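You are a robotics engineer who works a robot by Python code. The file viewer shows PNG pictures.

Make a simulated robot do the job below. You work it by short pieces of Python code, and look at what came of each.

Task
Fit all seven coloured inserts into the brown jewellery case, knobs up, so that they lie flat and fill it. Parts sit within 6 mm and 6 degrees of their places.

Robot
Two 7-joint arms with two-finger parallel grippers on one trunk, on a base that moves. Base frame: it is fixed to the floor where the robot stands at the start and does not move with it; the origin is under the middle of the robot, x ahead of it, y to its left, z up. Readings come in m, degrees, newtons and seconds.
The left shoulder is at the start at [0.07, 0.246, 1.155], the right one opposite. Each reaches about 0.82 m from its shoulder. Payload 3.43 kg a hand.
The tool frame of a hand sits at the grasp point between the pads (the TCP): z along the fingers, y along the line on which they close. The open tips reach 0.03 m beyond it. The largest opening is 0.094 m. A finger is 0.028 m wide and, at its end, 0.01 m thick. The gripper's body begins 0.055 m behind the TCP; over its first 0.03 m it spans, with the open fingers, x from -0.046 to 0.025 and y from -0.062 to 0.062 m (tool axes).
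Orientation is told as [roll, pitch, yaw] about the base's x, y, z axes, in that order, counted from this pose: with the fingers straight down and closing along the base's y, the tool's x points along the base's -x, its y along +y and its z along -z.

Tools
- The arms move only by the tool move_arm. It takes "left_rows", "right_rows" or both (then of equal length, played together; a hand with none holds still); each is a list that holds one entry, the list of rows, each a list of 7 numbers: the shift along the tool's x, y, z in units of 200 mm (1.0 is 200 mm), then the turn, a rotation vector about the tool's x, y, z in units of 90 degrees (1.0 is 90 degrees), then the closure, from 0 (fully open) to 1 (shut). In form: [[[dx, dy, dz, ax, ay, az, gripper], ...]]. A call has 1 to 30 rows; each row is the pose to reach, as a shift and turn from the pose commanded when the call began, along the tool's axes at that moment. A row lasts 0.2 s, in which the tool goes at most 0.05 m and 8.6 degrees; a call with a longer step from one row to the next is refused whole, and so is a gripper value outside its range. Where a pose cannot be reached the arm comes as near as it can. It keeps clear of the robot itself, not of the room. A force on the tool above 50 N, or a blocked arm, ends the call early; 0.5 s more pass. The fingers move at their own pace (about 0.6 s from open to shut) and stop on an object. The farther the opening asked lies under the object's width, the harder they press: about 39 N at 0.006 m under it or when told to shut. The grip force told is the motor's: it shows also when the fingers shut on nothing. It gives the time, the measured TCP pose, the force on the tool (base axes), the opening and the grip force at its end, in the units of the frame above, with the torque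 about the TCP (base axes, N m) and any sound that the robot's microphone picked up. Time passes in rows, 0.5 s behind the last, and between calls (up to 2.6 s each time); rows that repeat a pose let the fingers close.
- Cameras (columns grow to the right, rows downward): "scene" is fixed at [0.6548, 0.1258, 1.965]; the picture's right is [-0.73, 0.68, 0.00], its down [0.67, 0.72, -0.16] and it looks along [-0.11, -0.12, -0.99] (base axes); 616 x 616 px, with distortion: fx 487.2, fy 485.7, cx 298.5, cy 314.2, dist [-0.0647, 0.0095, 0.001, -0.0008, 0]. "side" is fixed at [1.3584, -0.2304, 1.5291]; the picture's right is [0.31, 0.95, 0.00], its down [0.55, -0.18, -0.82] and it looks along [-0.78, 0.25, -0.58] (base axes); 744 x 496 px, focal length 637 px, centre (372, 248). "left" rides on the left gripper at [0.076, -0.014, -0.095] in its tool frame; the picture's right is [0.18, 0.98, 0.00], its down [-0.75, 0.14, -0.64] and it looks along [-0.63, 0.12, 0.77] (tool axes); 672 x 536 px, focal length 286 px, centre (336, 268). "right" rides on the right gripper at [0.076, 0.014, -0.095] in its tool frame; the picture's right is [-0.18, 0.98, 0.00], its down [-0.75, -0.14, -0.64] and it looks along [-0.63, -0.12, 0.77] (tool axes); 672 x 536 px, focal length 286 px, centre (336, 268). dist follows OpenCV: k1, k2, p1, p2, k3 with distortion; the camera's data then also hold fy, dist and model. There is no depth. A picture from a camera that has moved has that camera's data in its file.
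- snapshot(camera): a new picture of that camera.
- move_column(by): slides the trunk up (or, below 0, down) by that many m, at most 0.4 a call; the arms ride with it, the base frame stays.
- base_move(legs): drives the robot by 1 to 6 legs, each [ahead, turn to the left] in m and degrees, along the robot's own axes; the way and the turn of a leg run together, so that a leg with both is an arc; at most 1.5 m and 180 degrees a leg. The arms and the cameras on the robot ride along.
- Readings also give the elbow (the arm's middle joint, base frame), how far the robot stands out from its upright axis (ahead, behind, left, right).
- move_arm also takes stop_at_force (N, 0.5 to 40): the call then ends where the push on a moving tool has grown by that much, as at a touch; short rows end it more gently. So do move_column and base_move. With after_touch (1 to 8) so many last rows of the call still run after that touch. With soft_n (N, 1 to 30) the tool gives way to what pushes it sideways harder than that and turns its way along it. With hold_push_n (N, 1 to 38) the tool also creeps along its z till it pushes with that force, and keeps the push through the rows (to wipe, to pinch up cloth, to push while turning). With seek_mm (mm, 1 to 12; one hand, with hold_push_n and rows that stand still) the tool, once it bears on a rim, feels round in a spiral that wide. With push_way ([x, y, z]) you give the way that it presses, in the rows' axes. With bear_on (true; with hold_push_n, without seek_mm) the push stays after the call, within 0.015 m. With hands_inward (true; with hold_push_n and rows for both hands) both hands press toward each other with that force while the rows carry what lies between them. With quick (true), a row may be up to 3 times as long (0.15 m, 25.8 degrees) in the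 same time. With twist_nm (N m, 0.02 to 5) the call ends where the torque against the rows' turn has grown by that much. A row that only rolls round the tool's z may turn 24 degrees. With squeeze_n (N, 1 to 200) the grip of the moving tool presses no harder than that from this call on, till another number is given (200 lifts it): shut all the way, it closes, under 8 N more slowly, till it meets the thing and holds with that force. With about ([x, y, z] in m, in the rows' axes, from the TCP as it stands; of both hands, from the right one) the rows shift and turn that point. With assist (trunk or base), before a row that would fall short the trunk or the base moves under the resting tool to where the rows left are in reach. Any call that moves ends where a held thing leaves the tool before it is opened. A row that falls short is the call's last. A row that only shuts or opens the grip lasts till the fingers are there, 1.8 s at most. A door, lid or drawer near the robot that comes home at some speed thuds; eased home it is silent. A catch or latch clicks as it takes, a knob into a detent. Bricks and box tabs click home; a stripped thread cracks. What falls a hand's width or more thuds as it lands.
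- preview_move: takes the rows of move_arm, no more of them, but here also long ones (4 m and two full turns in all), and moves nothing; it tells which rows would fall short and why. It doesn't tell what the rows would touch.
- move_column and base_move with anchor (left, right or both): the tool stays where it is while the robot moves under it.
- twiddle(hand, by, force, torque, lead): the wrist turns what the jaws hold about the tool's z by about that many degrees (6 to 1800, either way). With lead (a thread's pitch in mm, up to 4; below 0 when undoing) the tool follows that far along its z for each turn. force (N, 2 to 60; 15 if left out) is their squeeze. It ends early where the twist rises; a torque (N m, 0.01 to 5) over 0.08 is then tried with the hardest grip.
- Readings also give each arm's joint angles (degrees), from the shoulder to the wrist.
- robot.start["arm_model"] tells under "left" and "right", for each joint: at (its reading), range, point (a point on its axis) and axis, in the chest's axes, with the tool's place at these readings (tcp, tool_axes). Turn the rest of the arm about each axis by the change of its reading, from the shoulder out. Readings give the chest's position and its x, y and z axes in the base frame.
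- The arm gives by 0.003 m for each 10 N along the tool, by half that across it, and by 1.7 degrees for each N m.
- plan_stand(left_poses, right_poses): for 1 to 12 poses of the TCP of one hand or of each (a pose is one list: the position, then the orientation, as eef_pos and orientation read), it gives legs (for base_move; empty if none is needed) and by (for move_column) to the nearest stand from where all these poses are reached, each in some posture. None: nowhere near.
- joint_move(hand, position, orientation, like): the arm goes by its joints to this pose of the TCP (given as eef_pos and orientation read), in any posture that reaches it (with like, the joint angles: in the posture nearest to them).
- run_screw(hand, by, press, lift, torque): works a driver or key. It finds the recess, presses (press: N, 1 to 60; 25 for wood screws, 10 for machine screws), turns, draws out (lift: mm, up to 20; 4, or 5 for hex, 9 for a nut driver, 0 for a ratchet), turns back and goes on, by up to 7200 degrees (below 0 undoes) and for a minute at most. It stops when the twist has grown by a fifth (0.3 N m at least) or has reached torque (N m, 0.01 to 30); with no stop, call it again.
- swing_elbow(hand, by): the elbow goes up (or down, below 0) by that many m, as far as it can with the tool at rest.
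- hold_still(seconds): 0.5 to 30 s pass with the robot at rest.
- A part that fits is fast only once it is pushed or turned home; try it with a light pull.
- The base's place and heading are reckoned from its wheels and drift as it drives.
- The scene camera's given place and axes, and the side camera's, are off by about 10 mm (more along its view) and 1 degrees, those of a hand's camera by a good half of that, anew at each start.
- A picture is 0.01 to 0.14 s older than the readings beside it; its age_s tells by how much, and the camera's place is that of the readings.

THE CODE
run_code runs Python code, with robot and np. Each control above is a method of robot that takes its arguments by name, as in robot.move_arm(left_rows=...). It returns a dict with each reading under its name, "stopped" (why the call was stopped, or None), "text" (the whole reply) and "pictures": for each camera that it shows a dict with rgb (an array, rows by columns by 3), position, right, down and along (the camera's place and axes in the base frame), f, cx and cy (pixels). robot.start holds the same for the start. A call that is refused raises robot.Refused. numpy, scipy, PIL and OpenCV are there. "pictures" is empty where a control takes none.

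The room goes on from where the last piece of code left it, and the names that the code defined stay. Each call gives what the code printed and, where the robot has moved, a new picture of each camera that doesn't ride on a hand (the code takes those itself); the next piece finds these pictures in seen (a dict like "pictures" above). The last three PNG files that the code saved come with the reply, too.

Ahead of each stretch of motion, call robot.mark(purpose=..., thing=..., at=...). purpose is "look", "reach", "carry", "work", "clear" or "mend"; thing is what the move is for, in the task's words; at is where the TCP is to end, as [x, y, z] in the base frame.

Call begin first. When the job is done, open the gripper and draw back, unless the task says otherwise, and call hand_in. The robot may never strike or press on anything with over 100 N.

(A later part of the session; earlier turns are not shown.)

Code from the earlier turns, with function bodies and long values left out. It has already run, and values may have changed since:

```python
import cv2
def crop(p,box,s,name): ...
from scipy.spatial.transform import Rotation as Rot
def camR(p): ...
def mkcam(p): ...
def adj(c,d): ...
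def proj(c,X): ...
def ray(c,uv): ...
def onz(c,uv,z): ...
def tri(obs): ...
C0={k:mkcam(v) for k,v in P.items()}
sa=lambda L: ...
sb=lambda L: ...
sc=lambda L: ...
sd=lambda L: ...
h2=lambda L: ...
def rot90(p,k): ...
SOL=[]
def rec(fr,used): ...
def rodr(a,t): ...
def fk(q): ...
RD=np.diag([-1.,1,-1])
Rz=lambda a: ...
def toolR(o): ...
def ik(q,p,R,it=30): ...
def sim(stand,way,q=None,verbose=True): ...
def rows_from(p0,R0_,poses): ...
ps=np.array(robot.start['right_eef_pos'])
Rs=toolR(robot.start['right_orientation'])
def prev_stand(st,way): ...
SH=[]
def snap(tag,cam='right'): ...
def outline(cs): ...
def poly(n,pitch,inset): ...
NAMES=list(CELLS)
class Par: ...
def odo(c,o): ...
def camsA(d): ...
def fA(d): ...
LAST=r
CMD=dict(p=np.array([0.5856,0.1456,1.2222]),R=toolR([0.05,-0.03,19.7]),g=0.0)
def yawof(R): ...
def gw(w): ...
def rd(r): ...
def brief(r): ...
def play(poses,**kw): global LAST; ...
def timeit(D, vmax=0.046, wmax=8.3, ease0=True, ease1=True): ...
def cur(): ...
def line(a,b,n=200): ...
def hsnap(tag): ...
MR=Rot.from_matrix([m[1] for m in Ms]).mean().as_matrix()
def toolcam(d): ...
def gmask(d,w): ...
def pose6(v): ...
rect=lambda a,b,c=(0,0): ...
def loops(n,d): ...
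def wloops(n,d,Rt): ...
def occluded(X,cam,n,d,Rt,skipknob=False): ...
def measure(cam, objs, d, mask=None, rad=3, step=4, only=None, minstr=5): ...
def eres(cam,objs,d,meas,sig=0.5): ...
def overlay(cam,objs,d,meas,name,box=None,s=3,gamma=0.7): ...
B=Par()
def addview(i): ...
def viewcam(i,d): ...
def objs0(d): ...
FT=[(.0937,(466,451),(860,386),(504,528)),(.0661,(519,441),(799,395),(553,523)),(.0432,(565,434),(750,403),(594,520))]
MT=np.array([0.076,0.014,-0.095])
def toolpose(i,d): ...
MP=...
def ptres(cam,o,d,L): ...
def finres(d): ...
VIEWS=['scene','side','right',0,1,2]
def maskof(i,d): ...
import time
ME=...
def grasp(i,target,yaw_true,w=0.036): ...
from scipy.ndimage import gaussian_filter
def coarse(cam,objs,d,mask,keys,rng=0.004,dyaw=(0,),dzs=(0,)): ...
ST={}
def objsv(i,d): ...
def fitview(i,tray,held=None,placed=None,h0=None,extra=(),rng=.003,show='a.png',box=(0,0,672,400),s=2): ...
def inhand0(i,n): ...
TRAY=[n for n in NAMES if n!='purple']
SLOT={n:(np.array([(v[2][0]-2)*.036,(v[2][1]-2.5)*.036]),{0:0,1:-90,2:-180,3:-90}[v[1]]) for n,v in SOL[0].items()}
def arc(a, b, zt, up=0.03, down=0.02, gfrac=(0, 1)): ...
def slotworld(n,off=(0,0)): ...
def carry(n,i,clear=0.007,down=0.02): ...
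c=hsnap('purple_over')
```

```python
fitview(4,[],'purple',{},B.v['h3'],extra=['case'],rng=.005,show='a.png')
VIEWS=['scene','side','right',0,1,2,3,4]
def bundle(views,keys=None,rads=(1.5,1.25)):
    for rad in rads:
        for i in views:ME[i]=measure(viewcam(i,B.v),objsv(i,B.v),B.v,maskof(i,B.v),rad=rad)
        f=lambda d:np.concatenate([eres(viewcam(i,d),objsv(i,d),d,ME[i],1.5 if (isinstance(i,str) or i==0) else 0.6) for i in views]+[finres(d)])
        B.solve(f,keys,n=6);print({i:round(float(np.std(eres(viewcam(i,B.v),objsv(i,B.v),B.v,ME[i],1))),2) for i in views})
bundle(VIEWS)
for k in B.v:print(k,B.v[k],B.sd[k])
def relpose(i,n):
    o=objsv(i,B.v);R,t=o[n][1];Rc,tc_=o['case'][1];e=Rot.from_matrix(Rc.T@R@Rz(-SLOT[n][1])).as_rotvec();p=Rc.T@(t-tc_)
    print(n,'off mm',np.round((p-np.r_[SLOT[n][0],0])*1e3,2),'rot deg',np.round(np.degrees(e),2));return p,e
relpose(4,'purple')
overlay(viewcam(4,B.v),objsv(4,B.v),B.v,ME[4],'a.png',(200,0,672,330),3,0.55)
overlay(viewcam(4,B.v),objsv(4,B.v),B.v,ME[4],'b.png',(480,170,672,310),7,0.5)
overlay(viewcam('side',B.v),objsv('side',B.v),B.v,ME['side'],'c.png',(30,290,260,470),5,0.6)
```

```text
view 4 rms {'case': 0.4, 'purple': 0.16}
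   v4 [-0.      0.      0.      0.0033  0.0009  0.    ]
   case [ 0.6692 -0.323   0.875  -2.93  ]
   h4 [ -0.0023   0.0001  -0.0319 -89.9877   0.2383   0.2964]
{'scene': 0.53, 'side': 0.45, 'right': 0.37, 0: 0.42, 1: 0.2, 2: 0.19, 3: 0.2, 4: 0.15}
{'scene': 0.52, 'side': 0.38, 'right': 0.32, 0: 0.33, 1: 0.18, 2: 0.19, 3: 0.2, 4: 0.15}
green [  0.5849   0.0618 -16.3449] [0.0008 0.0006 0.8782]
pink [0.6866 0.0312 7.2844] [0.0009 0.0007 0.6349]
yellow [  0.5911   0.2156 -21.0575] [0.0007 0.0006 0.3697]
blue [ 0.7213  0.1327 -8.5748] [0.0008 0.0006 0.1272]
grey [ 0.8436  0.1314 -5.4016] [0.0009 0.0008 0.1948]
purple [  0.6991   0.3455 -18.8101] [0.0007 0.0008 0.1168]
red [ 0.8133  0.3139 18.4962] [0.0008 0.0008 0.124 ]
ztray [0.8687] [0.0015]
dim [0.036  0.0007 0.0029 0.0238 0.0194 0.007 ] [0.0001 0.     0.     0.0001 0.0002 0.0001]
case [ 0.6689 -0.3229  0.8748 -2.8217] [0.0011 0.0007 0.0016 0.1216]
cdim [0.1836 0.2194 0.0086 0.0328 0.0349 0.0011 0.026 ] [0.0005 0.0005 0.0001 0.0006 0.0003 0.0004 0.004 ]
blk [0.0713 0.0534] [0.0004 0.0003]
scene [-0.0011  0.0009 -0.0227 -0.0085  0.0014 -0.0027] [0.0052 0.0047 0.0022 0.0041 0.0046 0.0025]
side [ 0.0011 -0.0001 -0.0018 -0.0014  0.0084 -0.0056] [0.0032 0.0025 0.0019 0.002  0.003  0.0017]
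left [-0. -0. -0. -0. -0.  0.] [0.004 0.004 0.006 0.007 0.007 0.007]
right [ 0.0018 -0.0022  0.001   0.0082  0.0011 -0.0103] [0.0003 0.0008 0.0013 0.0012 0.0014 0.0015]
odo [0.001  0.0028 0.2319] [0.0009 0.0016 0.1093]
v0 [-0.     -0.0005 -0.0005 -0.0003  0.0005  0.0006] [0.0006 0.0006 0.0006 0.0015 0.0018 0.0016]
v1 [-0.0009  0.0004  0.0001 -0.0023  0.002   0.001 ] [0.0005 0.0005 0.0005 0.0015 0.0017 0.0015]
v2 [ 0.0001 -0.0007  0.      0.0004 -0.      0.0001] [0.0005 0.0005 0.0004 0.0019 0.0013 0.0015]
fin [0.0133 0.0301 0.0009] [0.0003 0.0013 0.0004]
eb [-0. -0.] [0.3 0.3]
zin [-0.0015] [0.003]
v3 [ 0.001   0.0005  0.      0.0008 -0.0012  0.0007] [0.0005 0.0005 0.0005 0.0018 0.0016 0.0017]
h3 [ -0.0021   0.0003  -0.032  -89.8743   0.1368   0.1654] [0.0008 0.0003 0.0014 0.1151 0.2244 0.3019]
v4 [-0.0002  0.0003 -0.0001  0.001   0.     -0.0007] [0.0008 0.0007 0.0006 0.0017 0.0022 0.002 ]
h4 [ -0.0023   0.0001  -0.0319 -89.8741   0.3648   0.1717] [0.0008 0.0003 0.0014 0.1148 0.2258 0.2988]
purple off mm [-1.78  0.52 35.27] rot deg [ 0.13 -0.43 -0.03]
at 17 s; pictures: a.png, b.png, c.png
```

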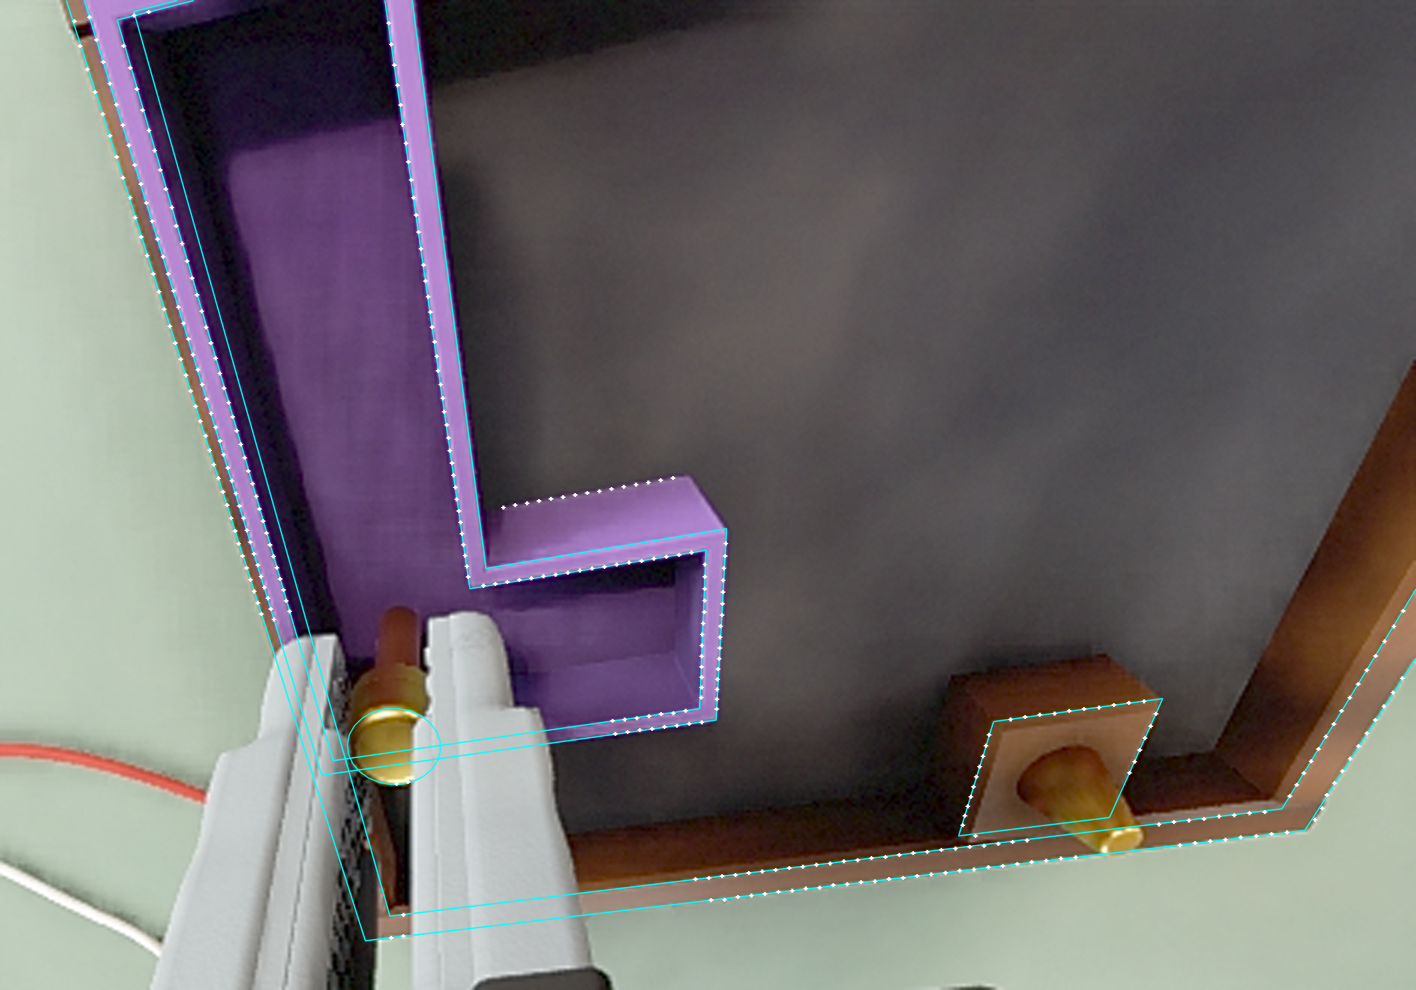

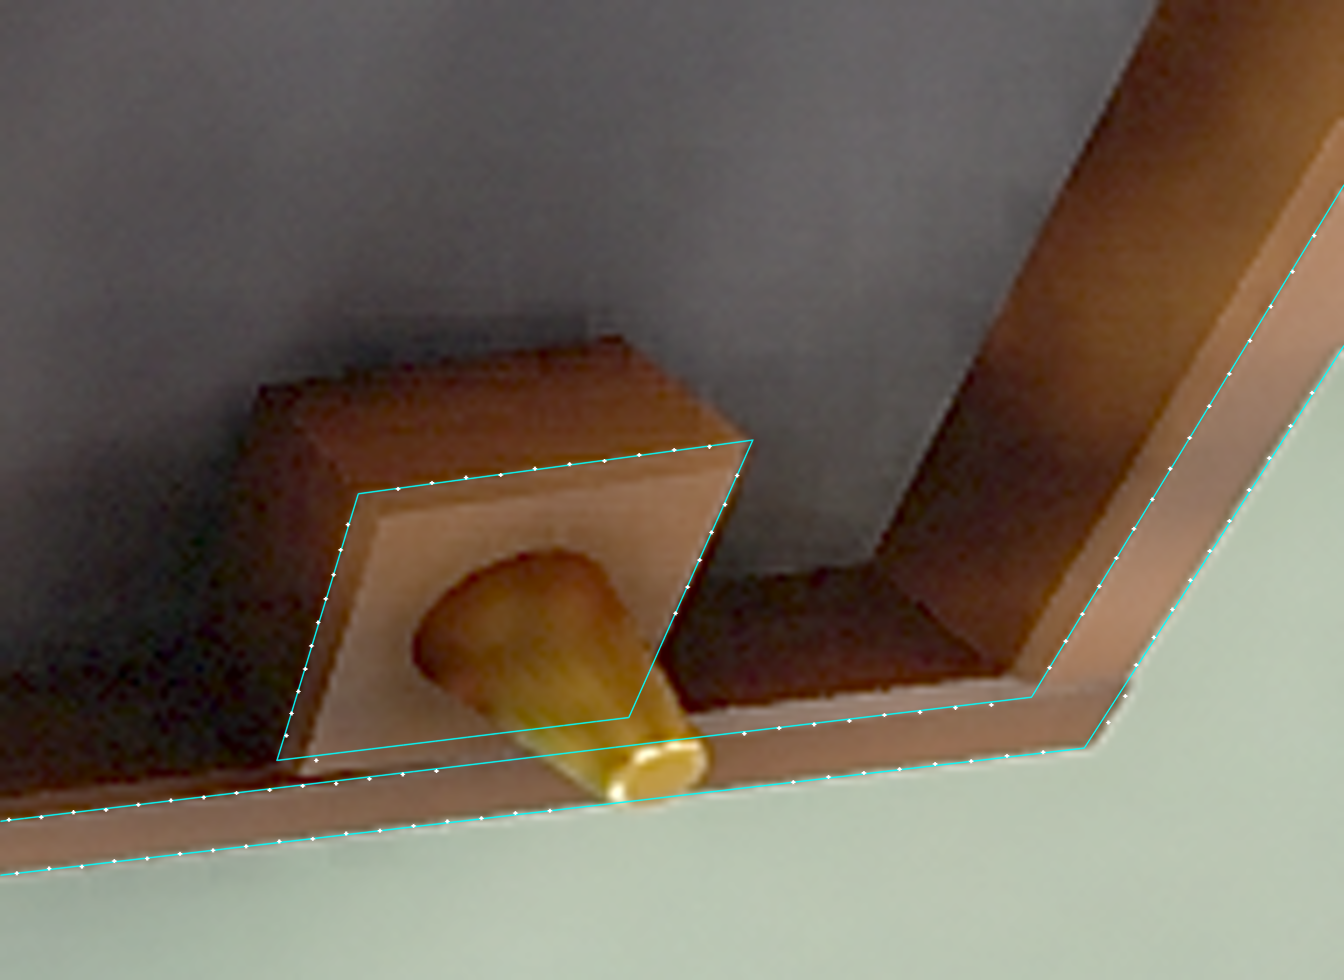

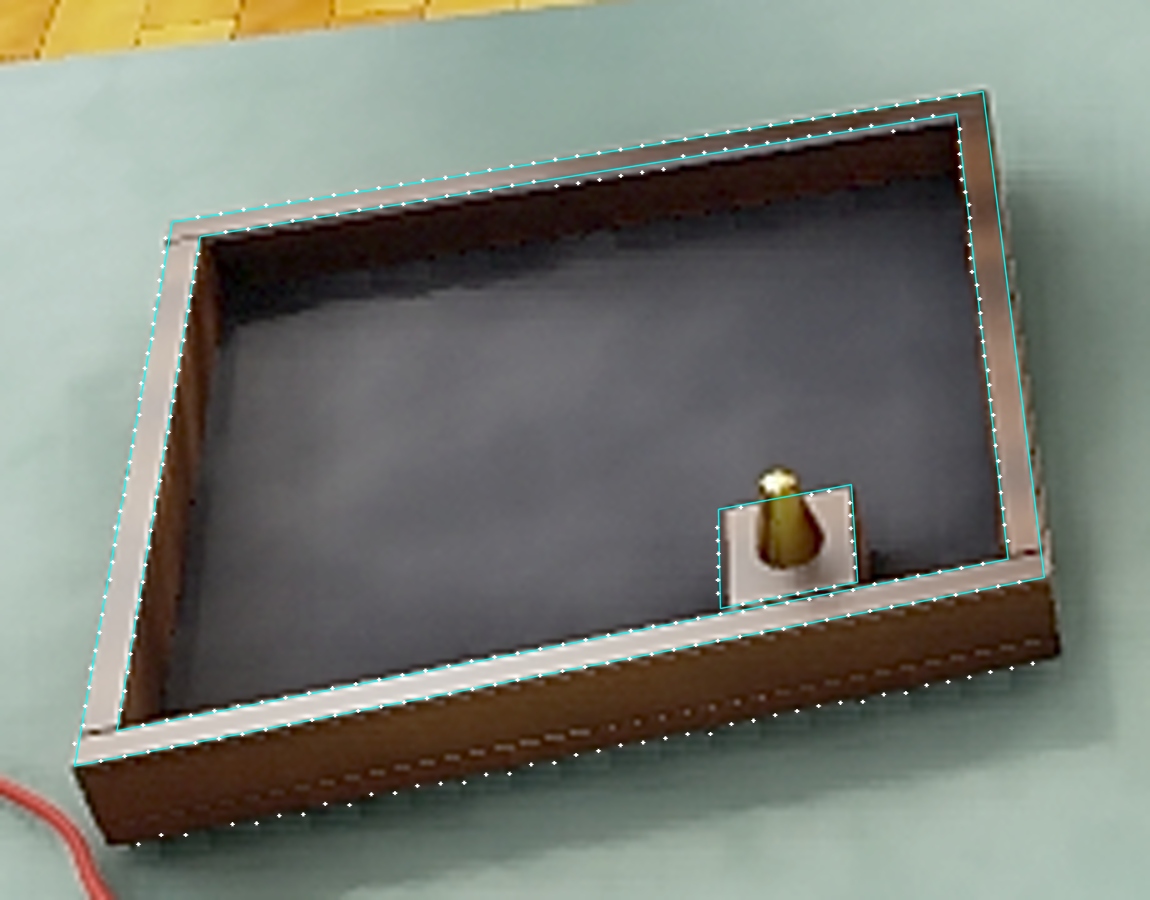

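```python
def loops(n,d):
    pitch,ins,wall,h,kh,kr=d['dim']
    if n=='case':
        cl,cw,ch_,cf,cfz,bi,fl=d['cdim'];ix=5*pitch+2*cl;iy=6*pitch+2*cl
        def blk(e):return np.array([[1.5*pitch+e,pitch+e],[ix/2+.004,pitch+e],[ix/2+.004,2*pitch-e],[1.5*pitch+e,2*pitch-e]])
        return dict(o=(rect(ix+2*cw,iy+2*cw),0),t=(rect(ix+2*cf,iy+2*cf),0),i=(rect(ix,iy),-cfz),f=(rect(ix,iy),-fl),b=(rect(ix+2*cw,iy+2*cw),-ch_),q=(blk(bi),-cfz),r=(blk(bi+cf),0),s=(blk(bi),-fl))
    a=np.linspace(0,2*np.pi,25)[:-1]
    return dict(o=(poly(n,pitch,ins),0),i=(poly(n,pitch,ins+wall),0),b=(poly(n,pitch,ins),-h),k=(np.c_[np.cos(a),np.sin(a)]*kr,kh))
_measure=measure
def measure(cam,objs,d,mask=None,**kw):
    m=_measure(cam,objs,d,mask,**kw);out={}
    for (key,lk),v in m.items():
        ok=np.ones(len(v[0]),bool)
        if key=='case':
            far=np.linalg.norm(cam['t']-objs[key][1][1])/cam['f']>0.0011
            if far and lk in 'tiqrsf':continue
            if lk in 'qrs':ok=v[0]!=1
            if lk in 'tiqr':v=v[:4]+(v[4]*0.6,)
        if ok.any():out[(key,lk)]=tuple(a[ok] for a in v)
    return out
B.add('cdim',[.00075,.010,.032,.002,.002,.00075,.026],[.0005,.001,.003,.001,.0015,.0005,.004]);B.add('blk',[.072,.054],.002)
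B.m['dim'][0]=B.v['dim'][0]=.036;B.sg['dim'][0]=.00005
bundle(VIEWS,rads=(2,1.25,1.25))
for k in ('dim','case','cdim','right','v4','h4','ztray'):print(k,B.v[k]*1000,B.sd[k]*1000)
relpose(4,'purple')
overlay(viewcam(4,B.v),objsv(4,B.v),B.v,ME[4],'a.png',(200,0,300,70),10,0.55)
overlay(viewcam(4,B.v),objsv(4,B.v),B.v,ME[4],'b.png',(480,170,672,310),7,0.5)
```

```text
{'scene': 0.56, 'side': 0.41, 'right': 0.36, 0: 0.45, 1: 0.18, 2: 0.19, 3: 0.2, 4: 0.22}
{'scene': 0.52, 'side': 0.36, 'right': 0.27, 0: 0.33, 1: 0.18, 2: 0.19, 3: 0.2, 4: 0.17}
{'scene': 0.52, 'side': 0.36, 'right': 0.27, 0: 0.32, 1: 0.18, 2: 0.19, 3: 0.2, 4: 0.15}
dim [35.9949  0.7293  2.8609 23.8281 19.3743  7.0543] [0.0421 0.0261 0.0226 0.0977 0.1522 0.0934]
case [  669.1663  -322.8749   874.5116 -2736.0077] [  1.0254   0.6613   1.5101 132.8321]
cdim [ 0.3989 10.3078 32.7463  1.7241  1.8016  0.4065 28.0288] [0.2026 0.1766 0.624  0.1905 0.1966 0.165  0.9021]
right [  1.7344  -2.0914   1.2786   8.7608   1.8036 -10.7195] [0.2768 0.7968 1.2805 1.2758 1.4455 1.481 ]
v4 [-0.2761  0.0973  0.258   1.0338 -0.2644 -0.1073] [0.7589 0.6975 0.5736 1.6726 2.1796 2.0686]
h4 [    -2.0534      0.0284    -32.1143 -89829.6759    337.8993    184.6609] [  0.6976   0.2459   1.3557 112.7292 226.8178 299.7416]
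ztray [868.3271] [1.4413]
purple off mm [-1.98  0.25 35.64] rot deg [ 0.15 -0.42 -0.04]
at 17 s; pictures: a.png, b.png
```

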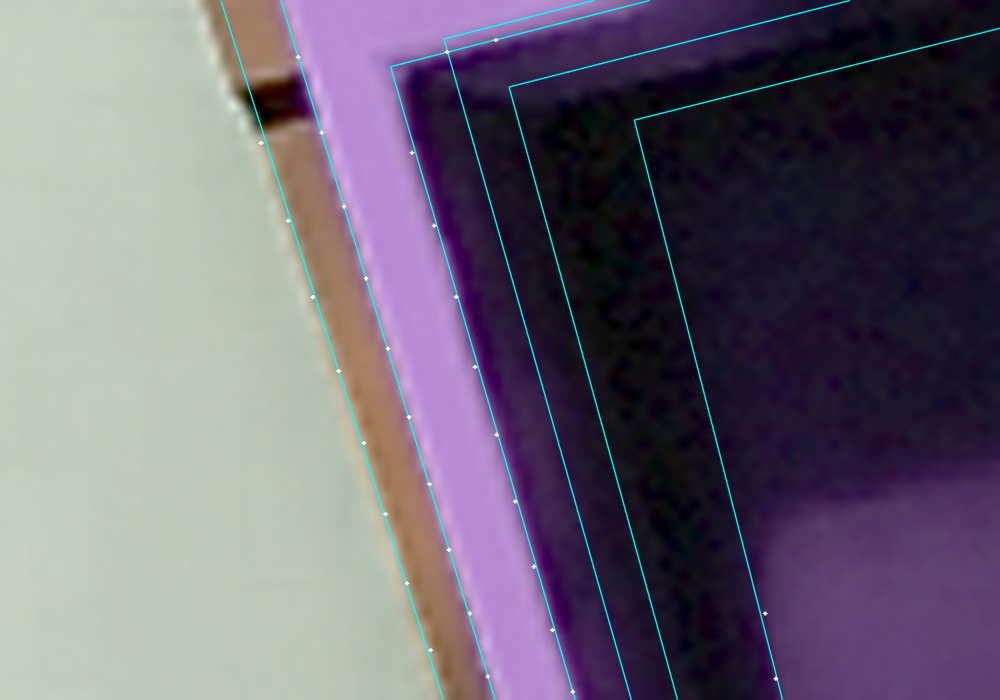

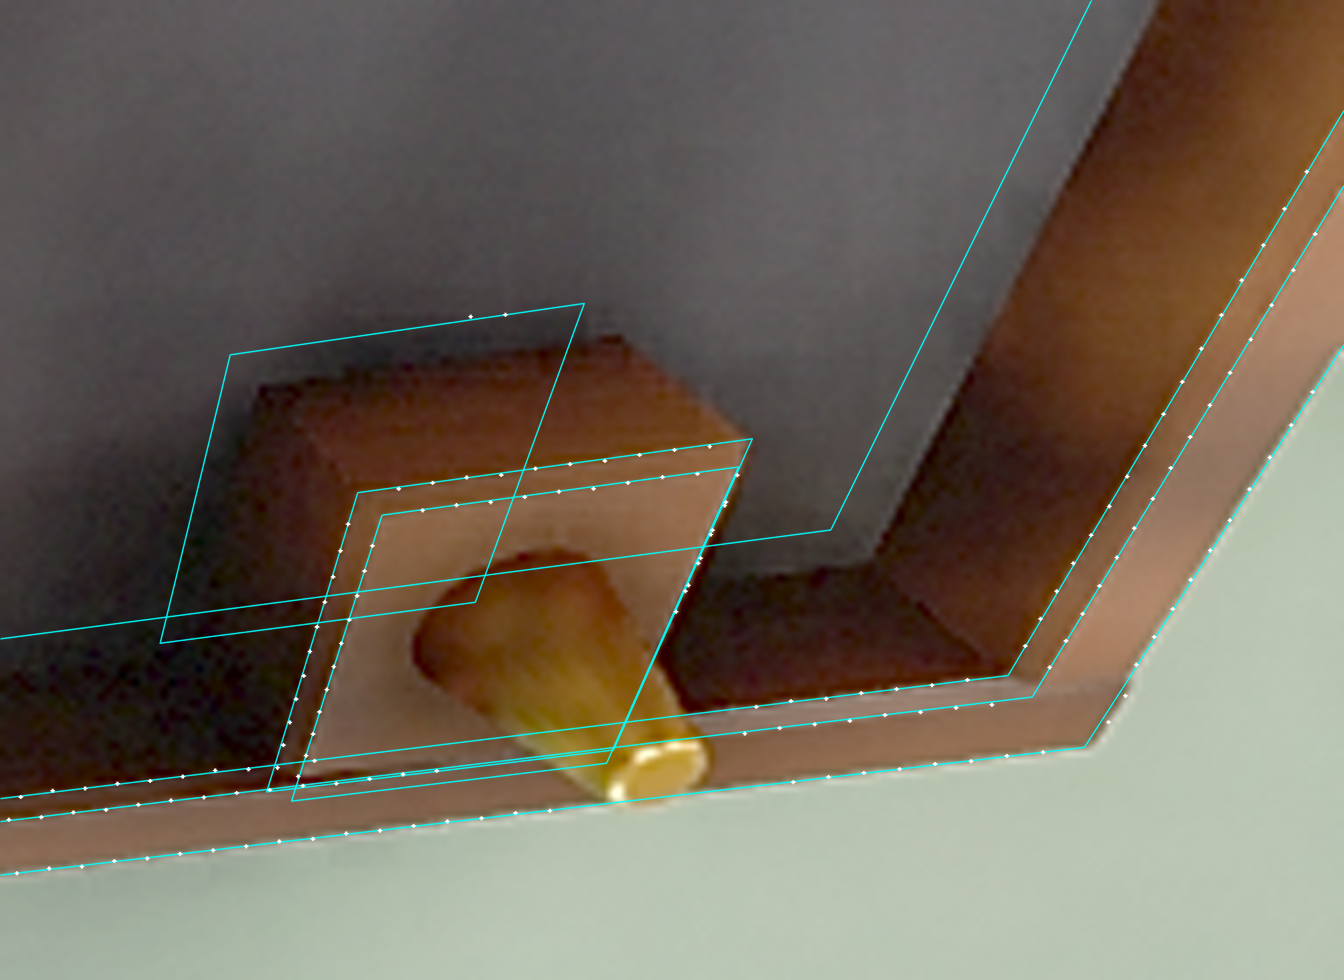

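```python
B.m['cdim'][6]=B.v['cdim'][6]=.020;B.add('zin',[.004],.002)
bundle(VIEWS,rads=(2,1.25,1.25))
for k in ('dim','case','cdim','right','v4','h4','ztray'):print(k,B.v[k]*1000,B.sd[k]*1000)
relpose(4,'purple')
cam=viewcam(4,B.v);cs=B.v['case']
X=onz(cam,np.array([(270,84),(283,120)])/10+[200,0],cs[2]);print((X-cs[:3])@Rz(cs[3])*1000)
overlay(viewcam(4,B.v),objsv(4,B.v),B.v,ME[4],'b.png',(380,110,672,320),5,0.5)
```

```text
{'scene': 0.55, 'side': 0.41, 'right': 0.35, 0: 0.44, 1: 0.18, 2: 0.19, 3: 0.2, 4: 0.23}
{'scene': 0.51, 'side': 0.36, 'right': 0.27, 0: 0.34, 1: 0.18, 2: 0.19, 3: 0.2, 4: 0.18}
{'scene': 0.51, 'side': 0.36, 'right': 0.27, 0: 0.32, 1: 0.18, 2: 0.19, 3: 0.2, 4: 0.21}
dim [35.9731  0.7267  2.8596 23.8169 19.3652  7.0466] [0.042  0.026  0.0226 0.0976 0.1522 0.0934]
case [  669.5398  -322.8832   874.1909 -2748.4495] [  1.0195   0.6599   1.5076 131.0698]
cdim [-0.1619 11.3183 32.4706  2.3969  1.2128  0.0497 21.1561] [0.1901 0.1183 0.6203 0.1744 0.1849 0.158  0.2244]
right [  1.6637  -2.1597   1.5508   8.056    2.2079 -11.0947] [0.2754 0.7956 1.2796 1.2429 1.4388 1.4754]
v4 [-0.3398 -0.1818  0.3669  1.0497 -1.9273  0.4345] [0.7588 0.6963 0.571  1.6359 1.9087 2.0515]
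h4 [    -1.8913     -0.0214    -32.2456 -89798.2048    379.7327    186.6843] [  0.6972   0.2454   1.3551 112.2358 226.2337 299.6179]
ztray [868.2111] [1.4404]
purple off mm [-2.17 -0.09 35.94] rot deg [ 0.16 -0.55  0.04]
[[ -92.1274 -118.2373    0.    ]
 [ -90.9794 -118.1669    0.    ]]
at 17 s; pictures: b.png
```

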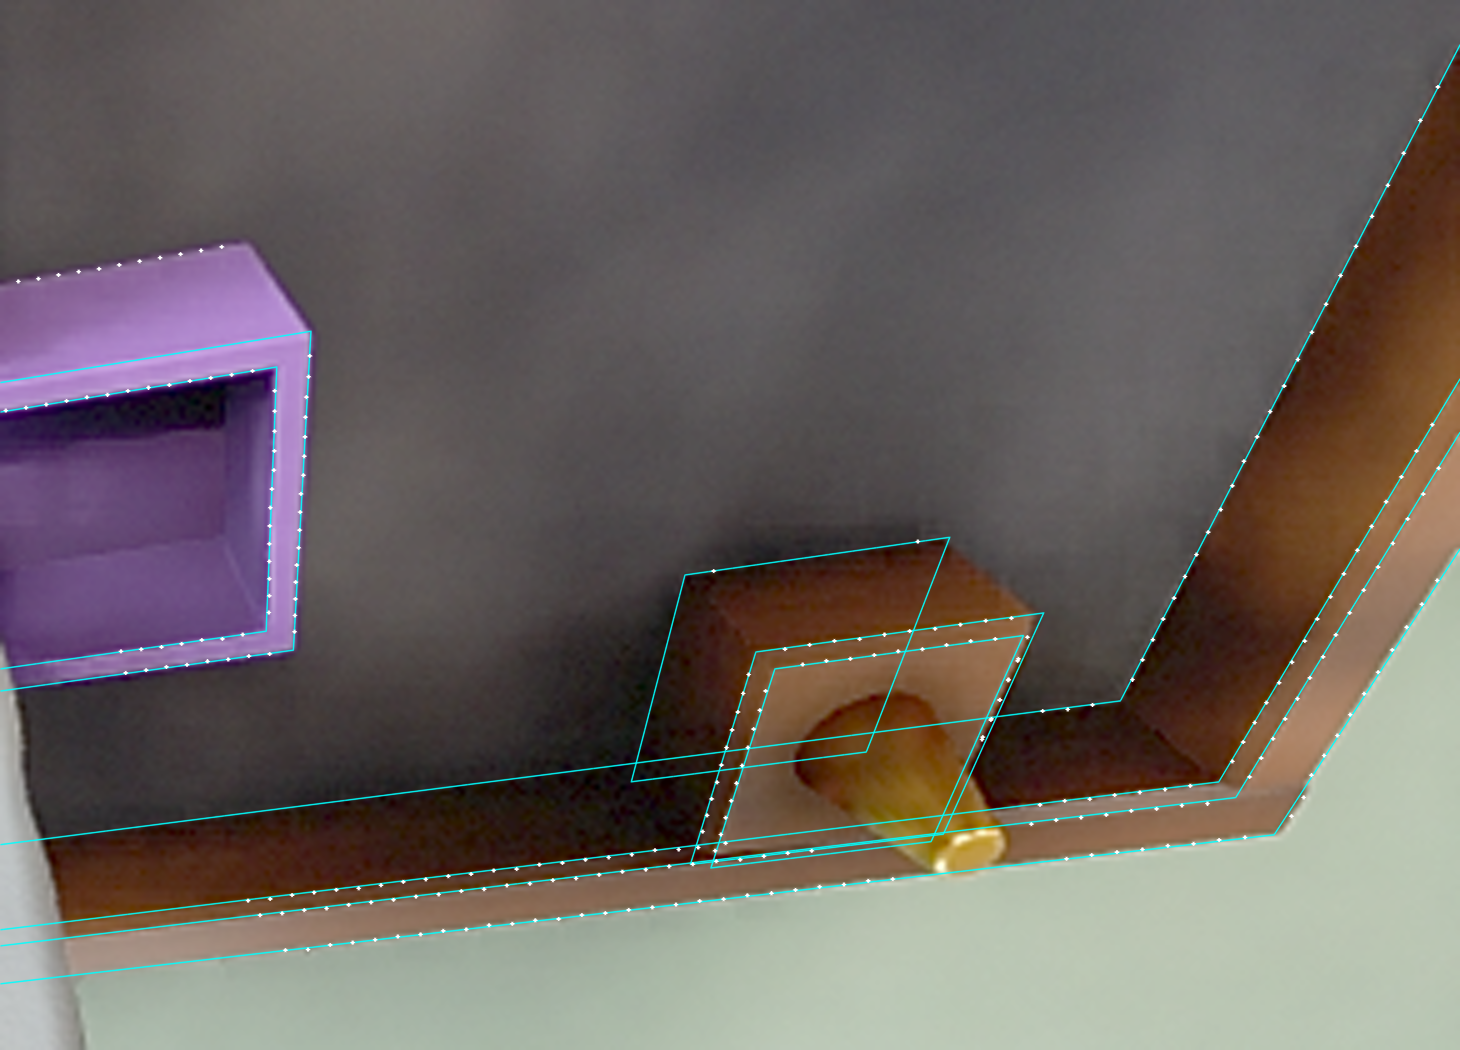

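```python
def loops(n,d):
    pitch,ins,wall,h,kh,kr=d['dim']
    if n=='case':
        cl,cw,ch_,cf,cfz,bi,fl=d['cdim'];ix=5*pitch+2*cl;iy=6*pitch+2*cl
        def blk(e):return np.array([[1.5*pitch+e,pitch+e],[ix/2,pitch+e],[ix/2,2*pitch-e],[1.5*pitch+e,2*pitch-e]])
        return dict(o=(rect(ix+2*cw,iy+2*cw),-cfz),u=(rect(ix+2*cw-2*cf,iy+2*cw-2*cf),0),t=(rect(ix+2*cf,iy+2*cf),0),i=(rect(ix,iy),-cfz),f=(rect(ix,iy),-fl),b=(rect(ix+2*cw,iy+2*cw),-ch_),q=(blk(bi),-cfz),r=(blk(bi+cf),0),s=(blk(bi),-fl))
    a=np.linspace(0,2*np.pi,25)[:-1]
    return dict(o=(poly(n,pitch,ins),0),i=(poly(n,pitch,ins+wall),0),b=(poly(n,pitch,ins),-h),k=(np.c_[np.cos(a),np.sin(a)]*kr,kh))
def measure(cam,objs,d,mask=None,**kw):
    m=_measure(cam,objs,d,mask,**kw);out={}
    for (key,lk),v in m.items():
        ok=np.ones(len(v[0]),bool)
        if key=='case':
            far=np.linalg.norm(cam['t']-objs[key][1][1])/cam['f']>0.0011
            if far and lk in 'tiqrsf':continue
            V=wloops('case',d,objs[key][1])[lk];a=V[v[0]];e=V[(v[0]+1)%4]-a;no=np.cross(e,[0,0,1]);no/=np.linalg.norm(no,axis=1)[:,None]
            if lk in 'tif':no=-no
            vv=cam['t']-a;tn=(no*vv).sum(1)/vv[:,2];sl=d['cdim'][3]/d['cdim'][4]
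            if lk in 'oiq':ok&=tn>-sl
            if lk in 'utr':ok&=(tn<=-sl)|(tn>0.15)
            if lk in 'fs':ok&=tn>0.1
            if lk=='o':ok&=tn<0
            if lk=='u':ok&=tn<=-sl
            if lk in 'qrs':ok&=v[0]!=1
            if lk in 'tiqr':v=v[:4]+(v[4]*0.6,)
        if ok.any():out[(key,lk)]=tuple(a[ok] for a in v)
    return out
B.add('cdim',[.00075,.011,.032,.0015,.002,.00075,.022],[.0005,.0015,.003,.0007,.001,.0005,.004])
bundle(VIEWS,rads=(2,1.25,1.25))
for k in ('dim','case','cdim','right','v4','h4','ztray'):print(k,B.v[k]*1000,B.sd[k]*1000)
relpose(4,'purple')
cam=viewcam(4,B.v);cs=B.v['case']
X=onz(cam,np.array([(270,84),(283,120)])/10+[200,0],cs[2]);print((X-cs[:3])@Rz(cs[3])*1000)
overlay(viewcam(4,B.v),objsv(4,B.v),B.v,ME[4],'b.png',(380,110,672,320),5,0.5)
```

```text
{'scene': 0.55, 'side': 0.44, 'right': 0.35, 0: 0.46, 1: 0.18, 2: 0.19, 3: 0.2, 4: 0.21}
{'scene': 0.52, 'side': 0.39, 'right': 0.26, 0: 0.35, 1: 0.18, 2: 0.19, 3: 0.2, 4: 0.18}
{'scene': 0.52, 'side': 0.38, 'right': 0.26, 0: 0.34, 1: 0.18, 2: 0.19, 3: 0.2, 4: 0.18}
dim [35.9776  0.725   2.8606 23.8248 19.3767  7.049 ] [0.0424 0.0261 0.0226 0.0977 0.1522 0.0934]
case [  669.771   -322.4504   874.1178 -2790.2161] [  1.0253   0.6894   1.5369 140.5384]
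cdim [ 0.2552 11.9547 30.702   1.6894  1.9249  0.2914 21.9078] [0.2313 0.107  0.972  0.0954 0.1432 0.1552 0.1826]
right [  1.6717  -2.0635   1.6037   8.9171   2.2115 -11.0872] [0.2772 0.7962 1.2924 1.2666 1.4514 1.4815]
v4 [-0.2982 -0.1419  0.4103  1.1578 -0.1702  0.3454] [0.7595 0.7011 0.5821 1.6507 1.958  2.1531]
h4 [    -1.879      -0.0169    -32.3071 -89798.6185    338.7225    199.6692] [  0.7058   0.2469   1.3609 112.8557 227.386  299.7129]
ztray [868.0646] [1.4463]
purple off mm [-2.32 -0.49 35.99] rot deg [ 0.17 -0.41  0.07]
[[ -92.392  -118.7663    0.    ]
 [ -91.2416 -118.6943    0.    ]]
at 17 s; pictures: b.png
```

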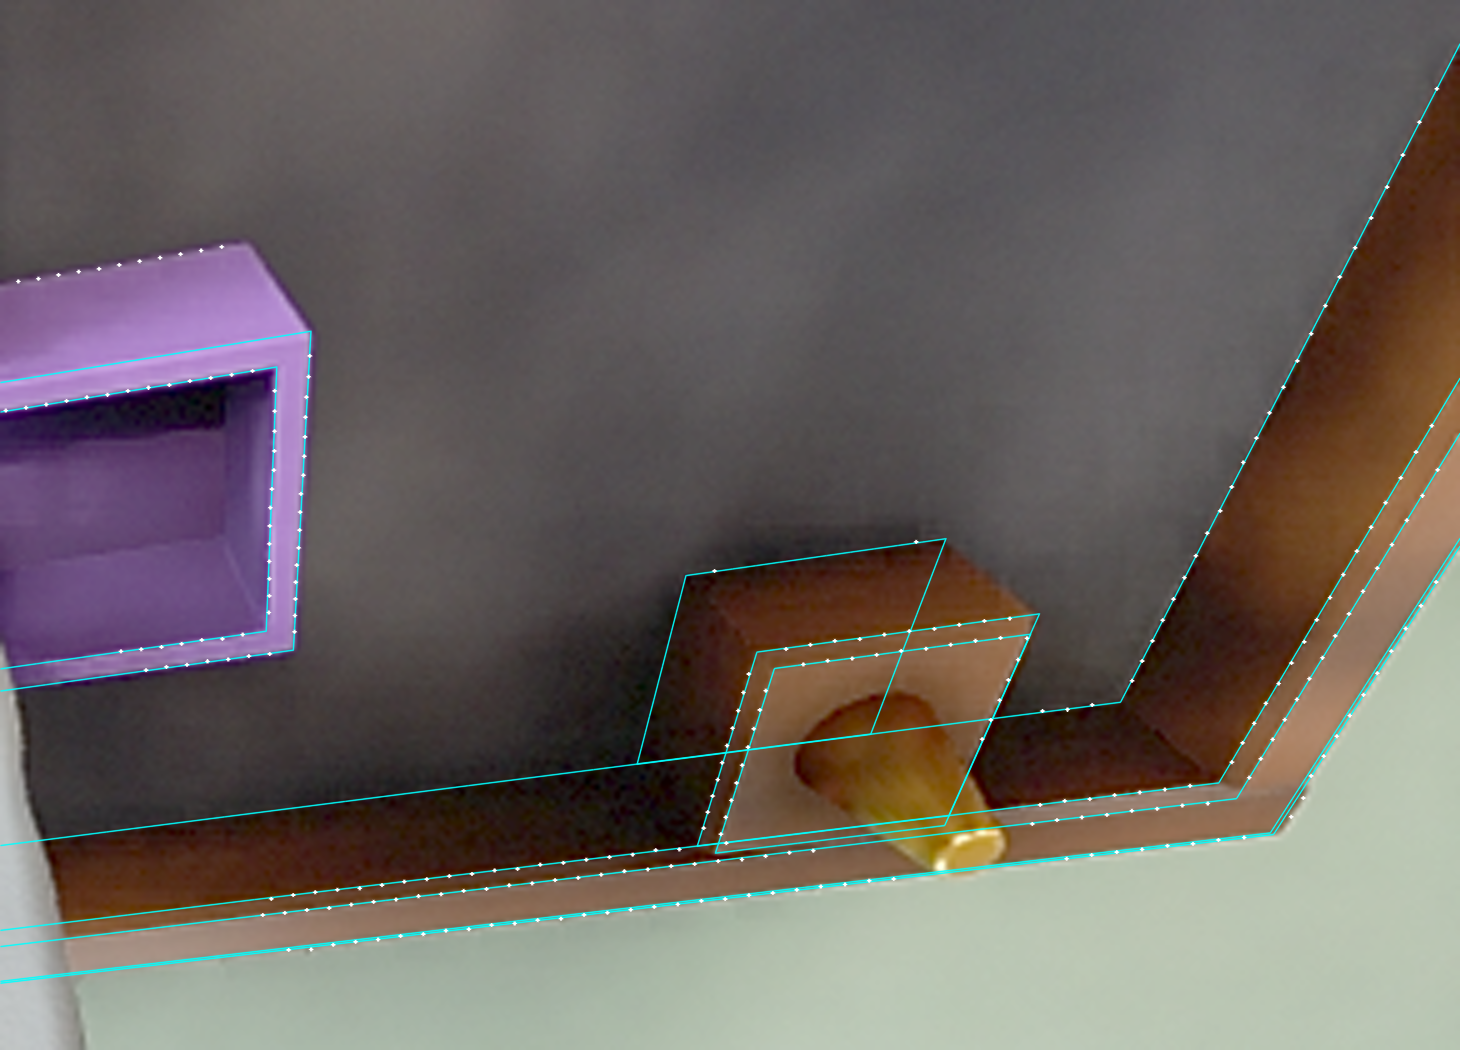

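```python
B.add('zin',[.002],.001)
def lower(i,n,off=(0,0),zrim=0.0018,dyaw=0,force=7,frac=0.2):
    p,e=relpose(i,n);Rc=Rz(B.v['case'][3]);dl=np.r_[SLOT[n][0]+np.array(off)*1e-3,zrim]-p;da=dyaw-np.degrees(e[2])
    R_,p_=toolpose(i,B.v);t=objsv(i,B.v)[n][1][1];dw=Rc@dl+(np.eye(3)-Rz(da))@(t-p_)
    k=max(2,int(np.ceil(abs(dw[2])/0.0048)));L=[]
    for s in np.arange(1,k+1)/k:
        u=min(1,s/frac);L.append((CMD['p']+np.r_[dw[:2]*u,dw[2]*s],Rz(da*u)@CMD['R'],1.0))
    return play(L,stop_at_force=force)
lower(4,'purple',off=(-0.1,-0.1))
c=hsnap('purple_down');i=len(SH)-1
fitview(i,[],'purple',{},B.v['h4']);relpose(i,'purple')
```

```text
purple off mm [-2.32 -0.49 35.99] rot deg [ 0.17 -0.41  0.07]
t 18.9 stop stopped in row 5 (right hand): the held thing left the tool; the commanded pose is now the measured one pos [0.669, -0.4123, 0.9254] ori [-0.1, -0.1, -2.8] F [-0.7, 0.3, 2.3] M [0.0, 0.02, -0.01] w 0.0001 gf 28.7 q [142.3, 114.3, 47.2, 66.4, -76.0, -107.2, 16.7] chest [0.1668, 0.2114, 1.2254]
["right joints allow a turn about the tool's z of: [160.0, -190.0]", 'stopped in row 5 (right hand): the held thing left the tool; the commanded pose is now the measured one']
  read-cmd mm [0. 0. 0.] deg [0. 0. 0.]
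view 5 rms {'case': 0.13, 'purple': 0.26}
   v5 [ 0.0002 -0.0012  0.0013 -0.0008 -0.0002 -0.0017]
   h5 [ -0.0047   0.0001  -0.0268 -89.023    2.8939   0.1081]
purple off mm [-0.7   0.47 26.37] rot deg [-0.04 -2.96  0.78]
at 19 s; pictures: scene, side, a.png
```

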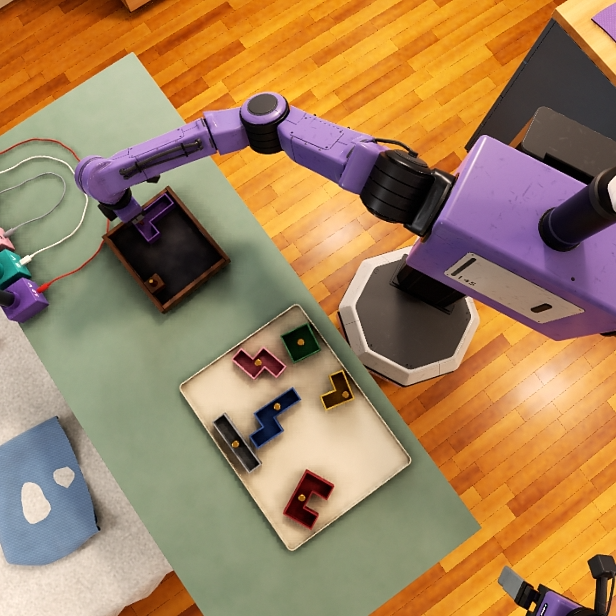

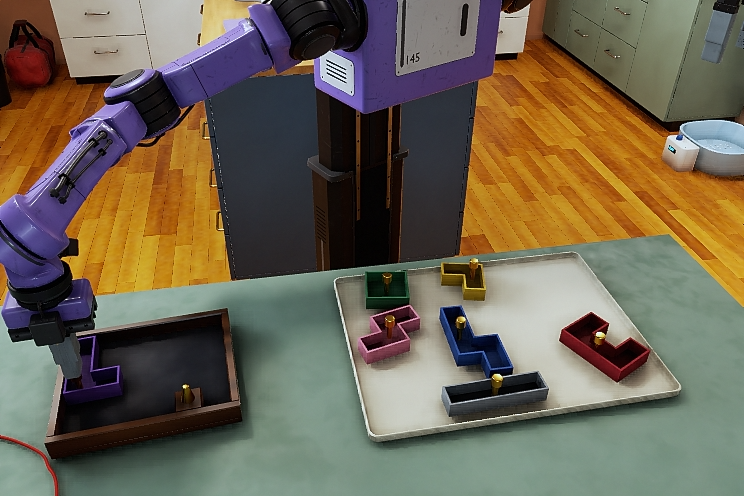

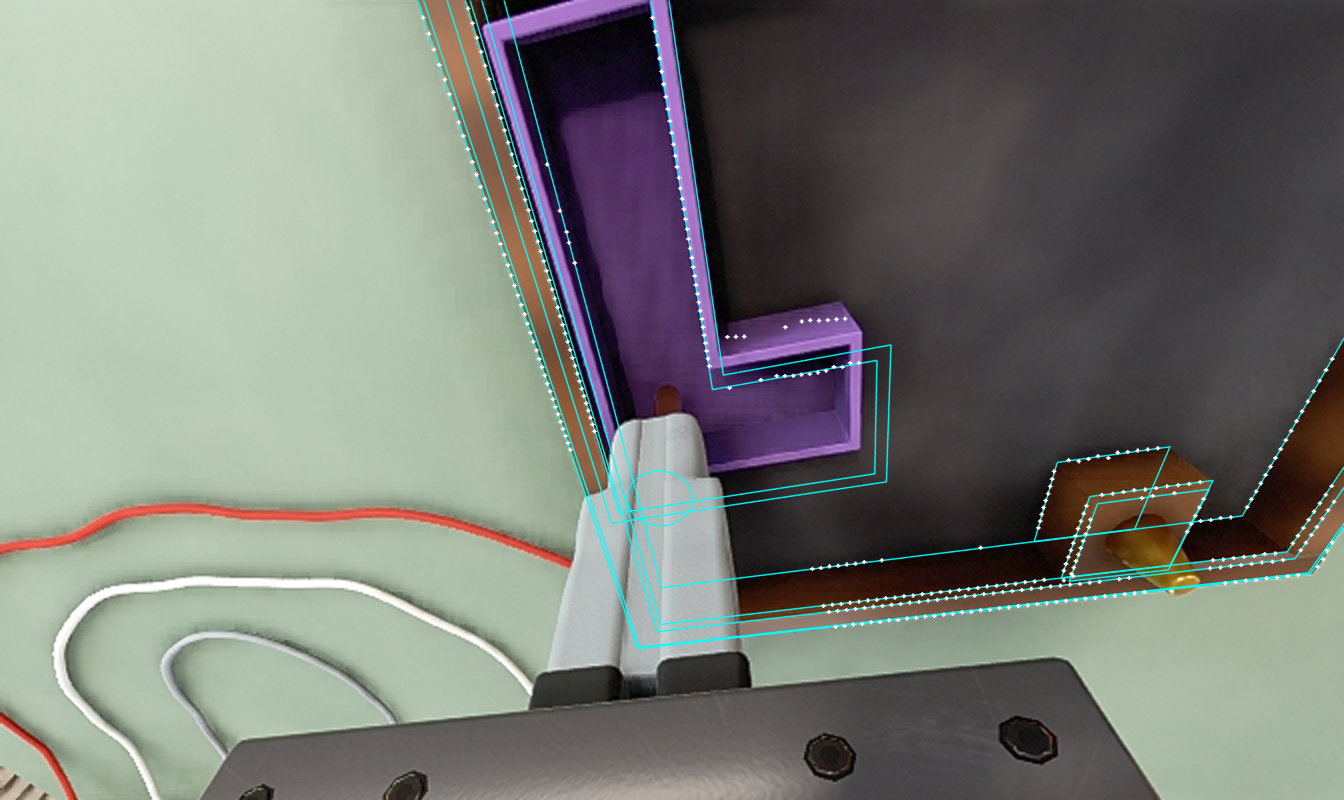

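```python
print(LAST['text'])
R_,p_=toolpose(5,B.v);xy,ya=slotworld('purple')
h0=np.r_[(R_@RD).T@(np.r_[xy,B.v['case'][2]+.002]-p_),ya-yawof(R_),0,0]
fitview(5,[],'purple',{},h0,box=(180,0,480,280),s=4);relpose(5,'purple')
print(toolpose(5,B.v)[1],toolpose(4,B.v)[1])
crop(seen['side'],(0,270,260,470),5,'b.png')
```

```text
time_s: 18.9
left_eef_pos: [0.6007, 0.6053, 1.2374]
left_orientation: [0.0, 0.0, 19.6]
left_force: [-0.9, -0.2, 0.1]
left_moment: [0.02, 0.01, -0.02]
left_grip_width: 0.0939
left_gripper_force: 0.0
left_joint angles: [155.0, 11.8, 15.8, 81.3, 10.1, -92.6, 41.4]
left_elbow: [0.2703, 0.5642, 1.4715]
right_eef_pos: [0.669, -0.4123, 0.9254]
right_orientation: [-0.1, -0.1, -2.8]
right_force: [-0.7, 0.3, 2.3]
right_moment: [0.0, 0.02, -0.01]
right_grip_width: 0.0001
right_gripper_force: 28.7
right_joint angles: [142.3, 114.3, 47.2, 66.4, -76.0, -107.2, 16.7]
right_elbow: [0.362, -0.27, 1.1334]
right joints allow a turn about the tool's z of: [160.0, -190.0]
trunk travel left (down, up): [-0.806, 0.034]
robot x, y, heading: [0.1675, 0.2127, 19.4]
stands out: [0.601, 0.272, 0.362, 0.809]
chest position: [0.1668, 0.2114, 1.2254]
chest axes: [[0.9422, 0.3351, -0.0001], [-0.3351, 0.9422, 0.0], [0.0002, 0.0, 1.0]]
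stopped in row 5 (right hand): the held thing left the tool; the commanded pose is now the measured one
view 5 rms {'case': 0.31, 'purple': 0.14}
   v5 [ 0.0003 -0.001   0.0016 -0.0019  0.0013 -0.0022]
   h5 [ -0.0022  -0.0001  -0.0502 -88.8515   0.2766  -0.4549]
purple off mm [1.88 0.35 3.2 ] rot deg [-0.68 -0.26  0.93]
[ 0.6695 -0.4119  0.9275] [ 0.6649 -0.4128  0.9424]
at 19 s; pictures: a.png, b.png
```

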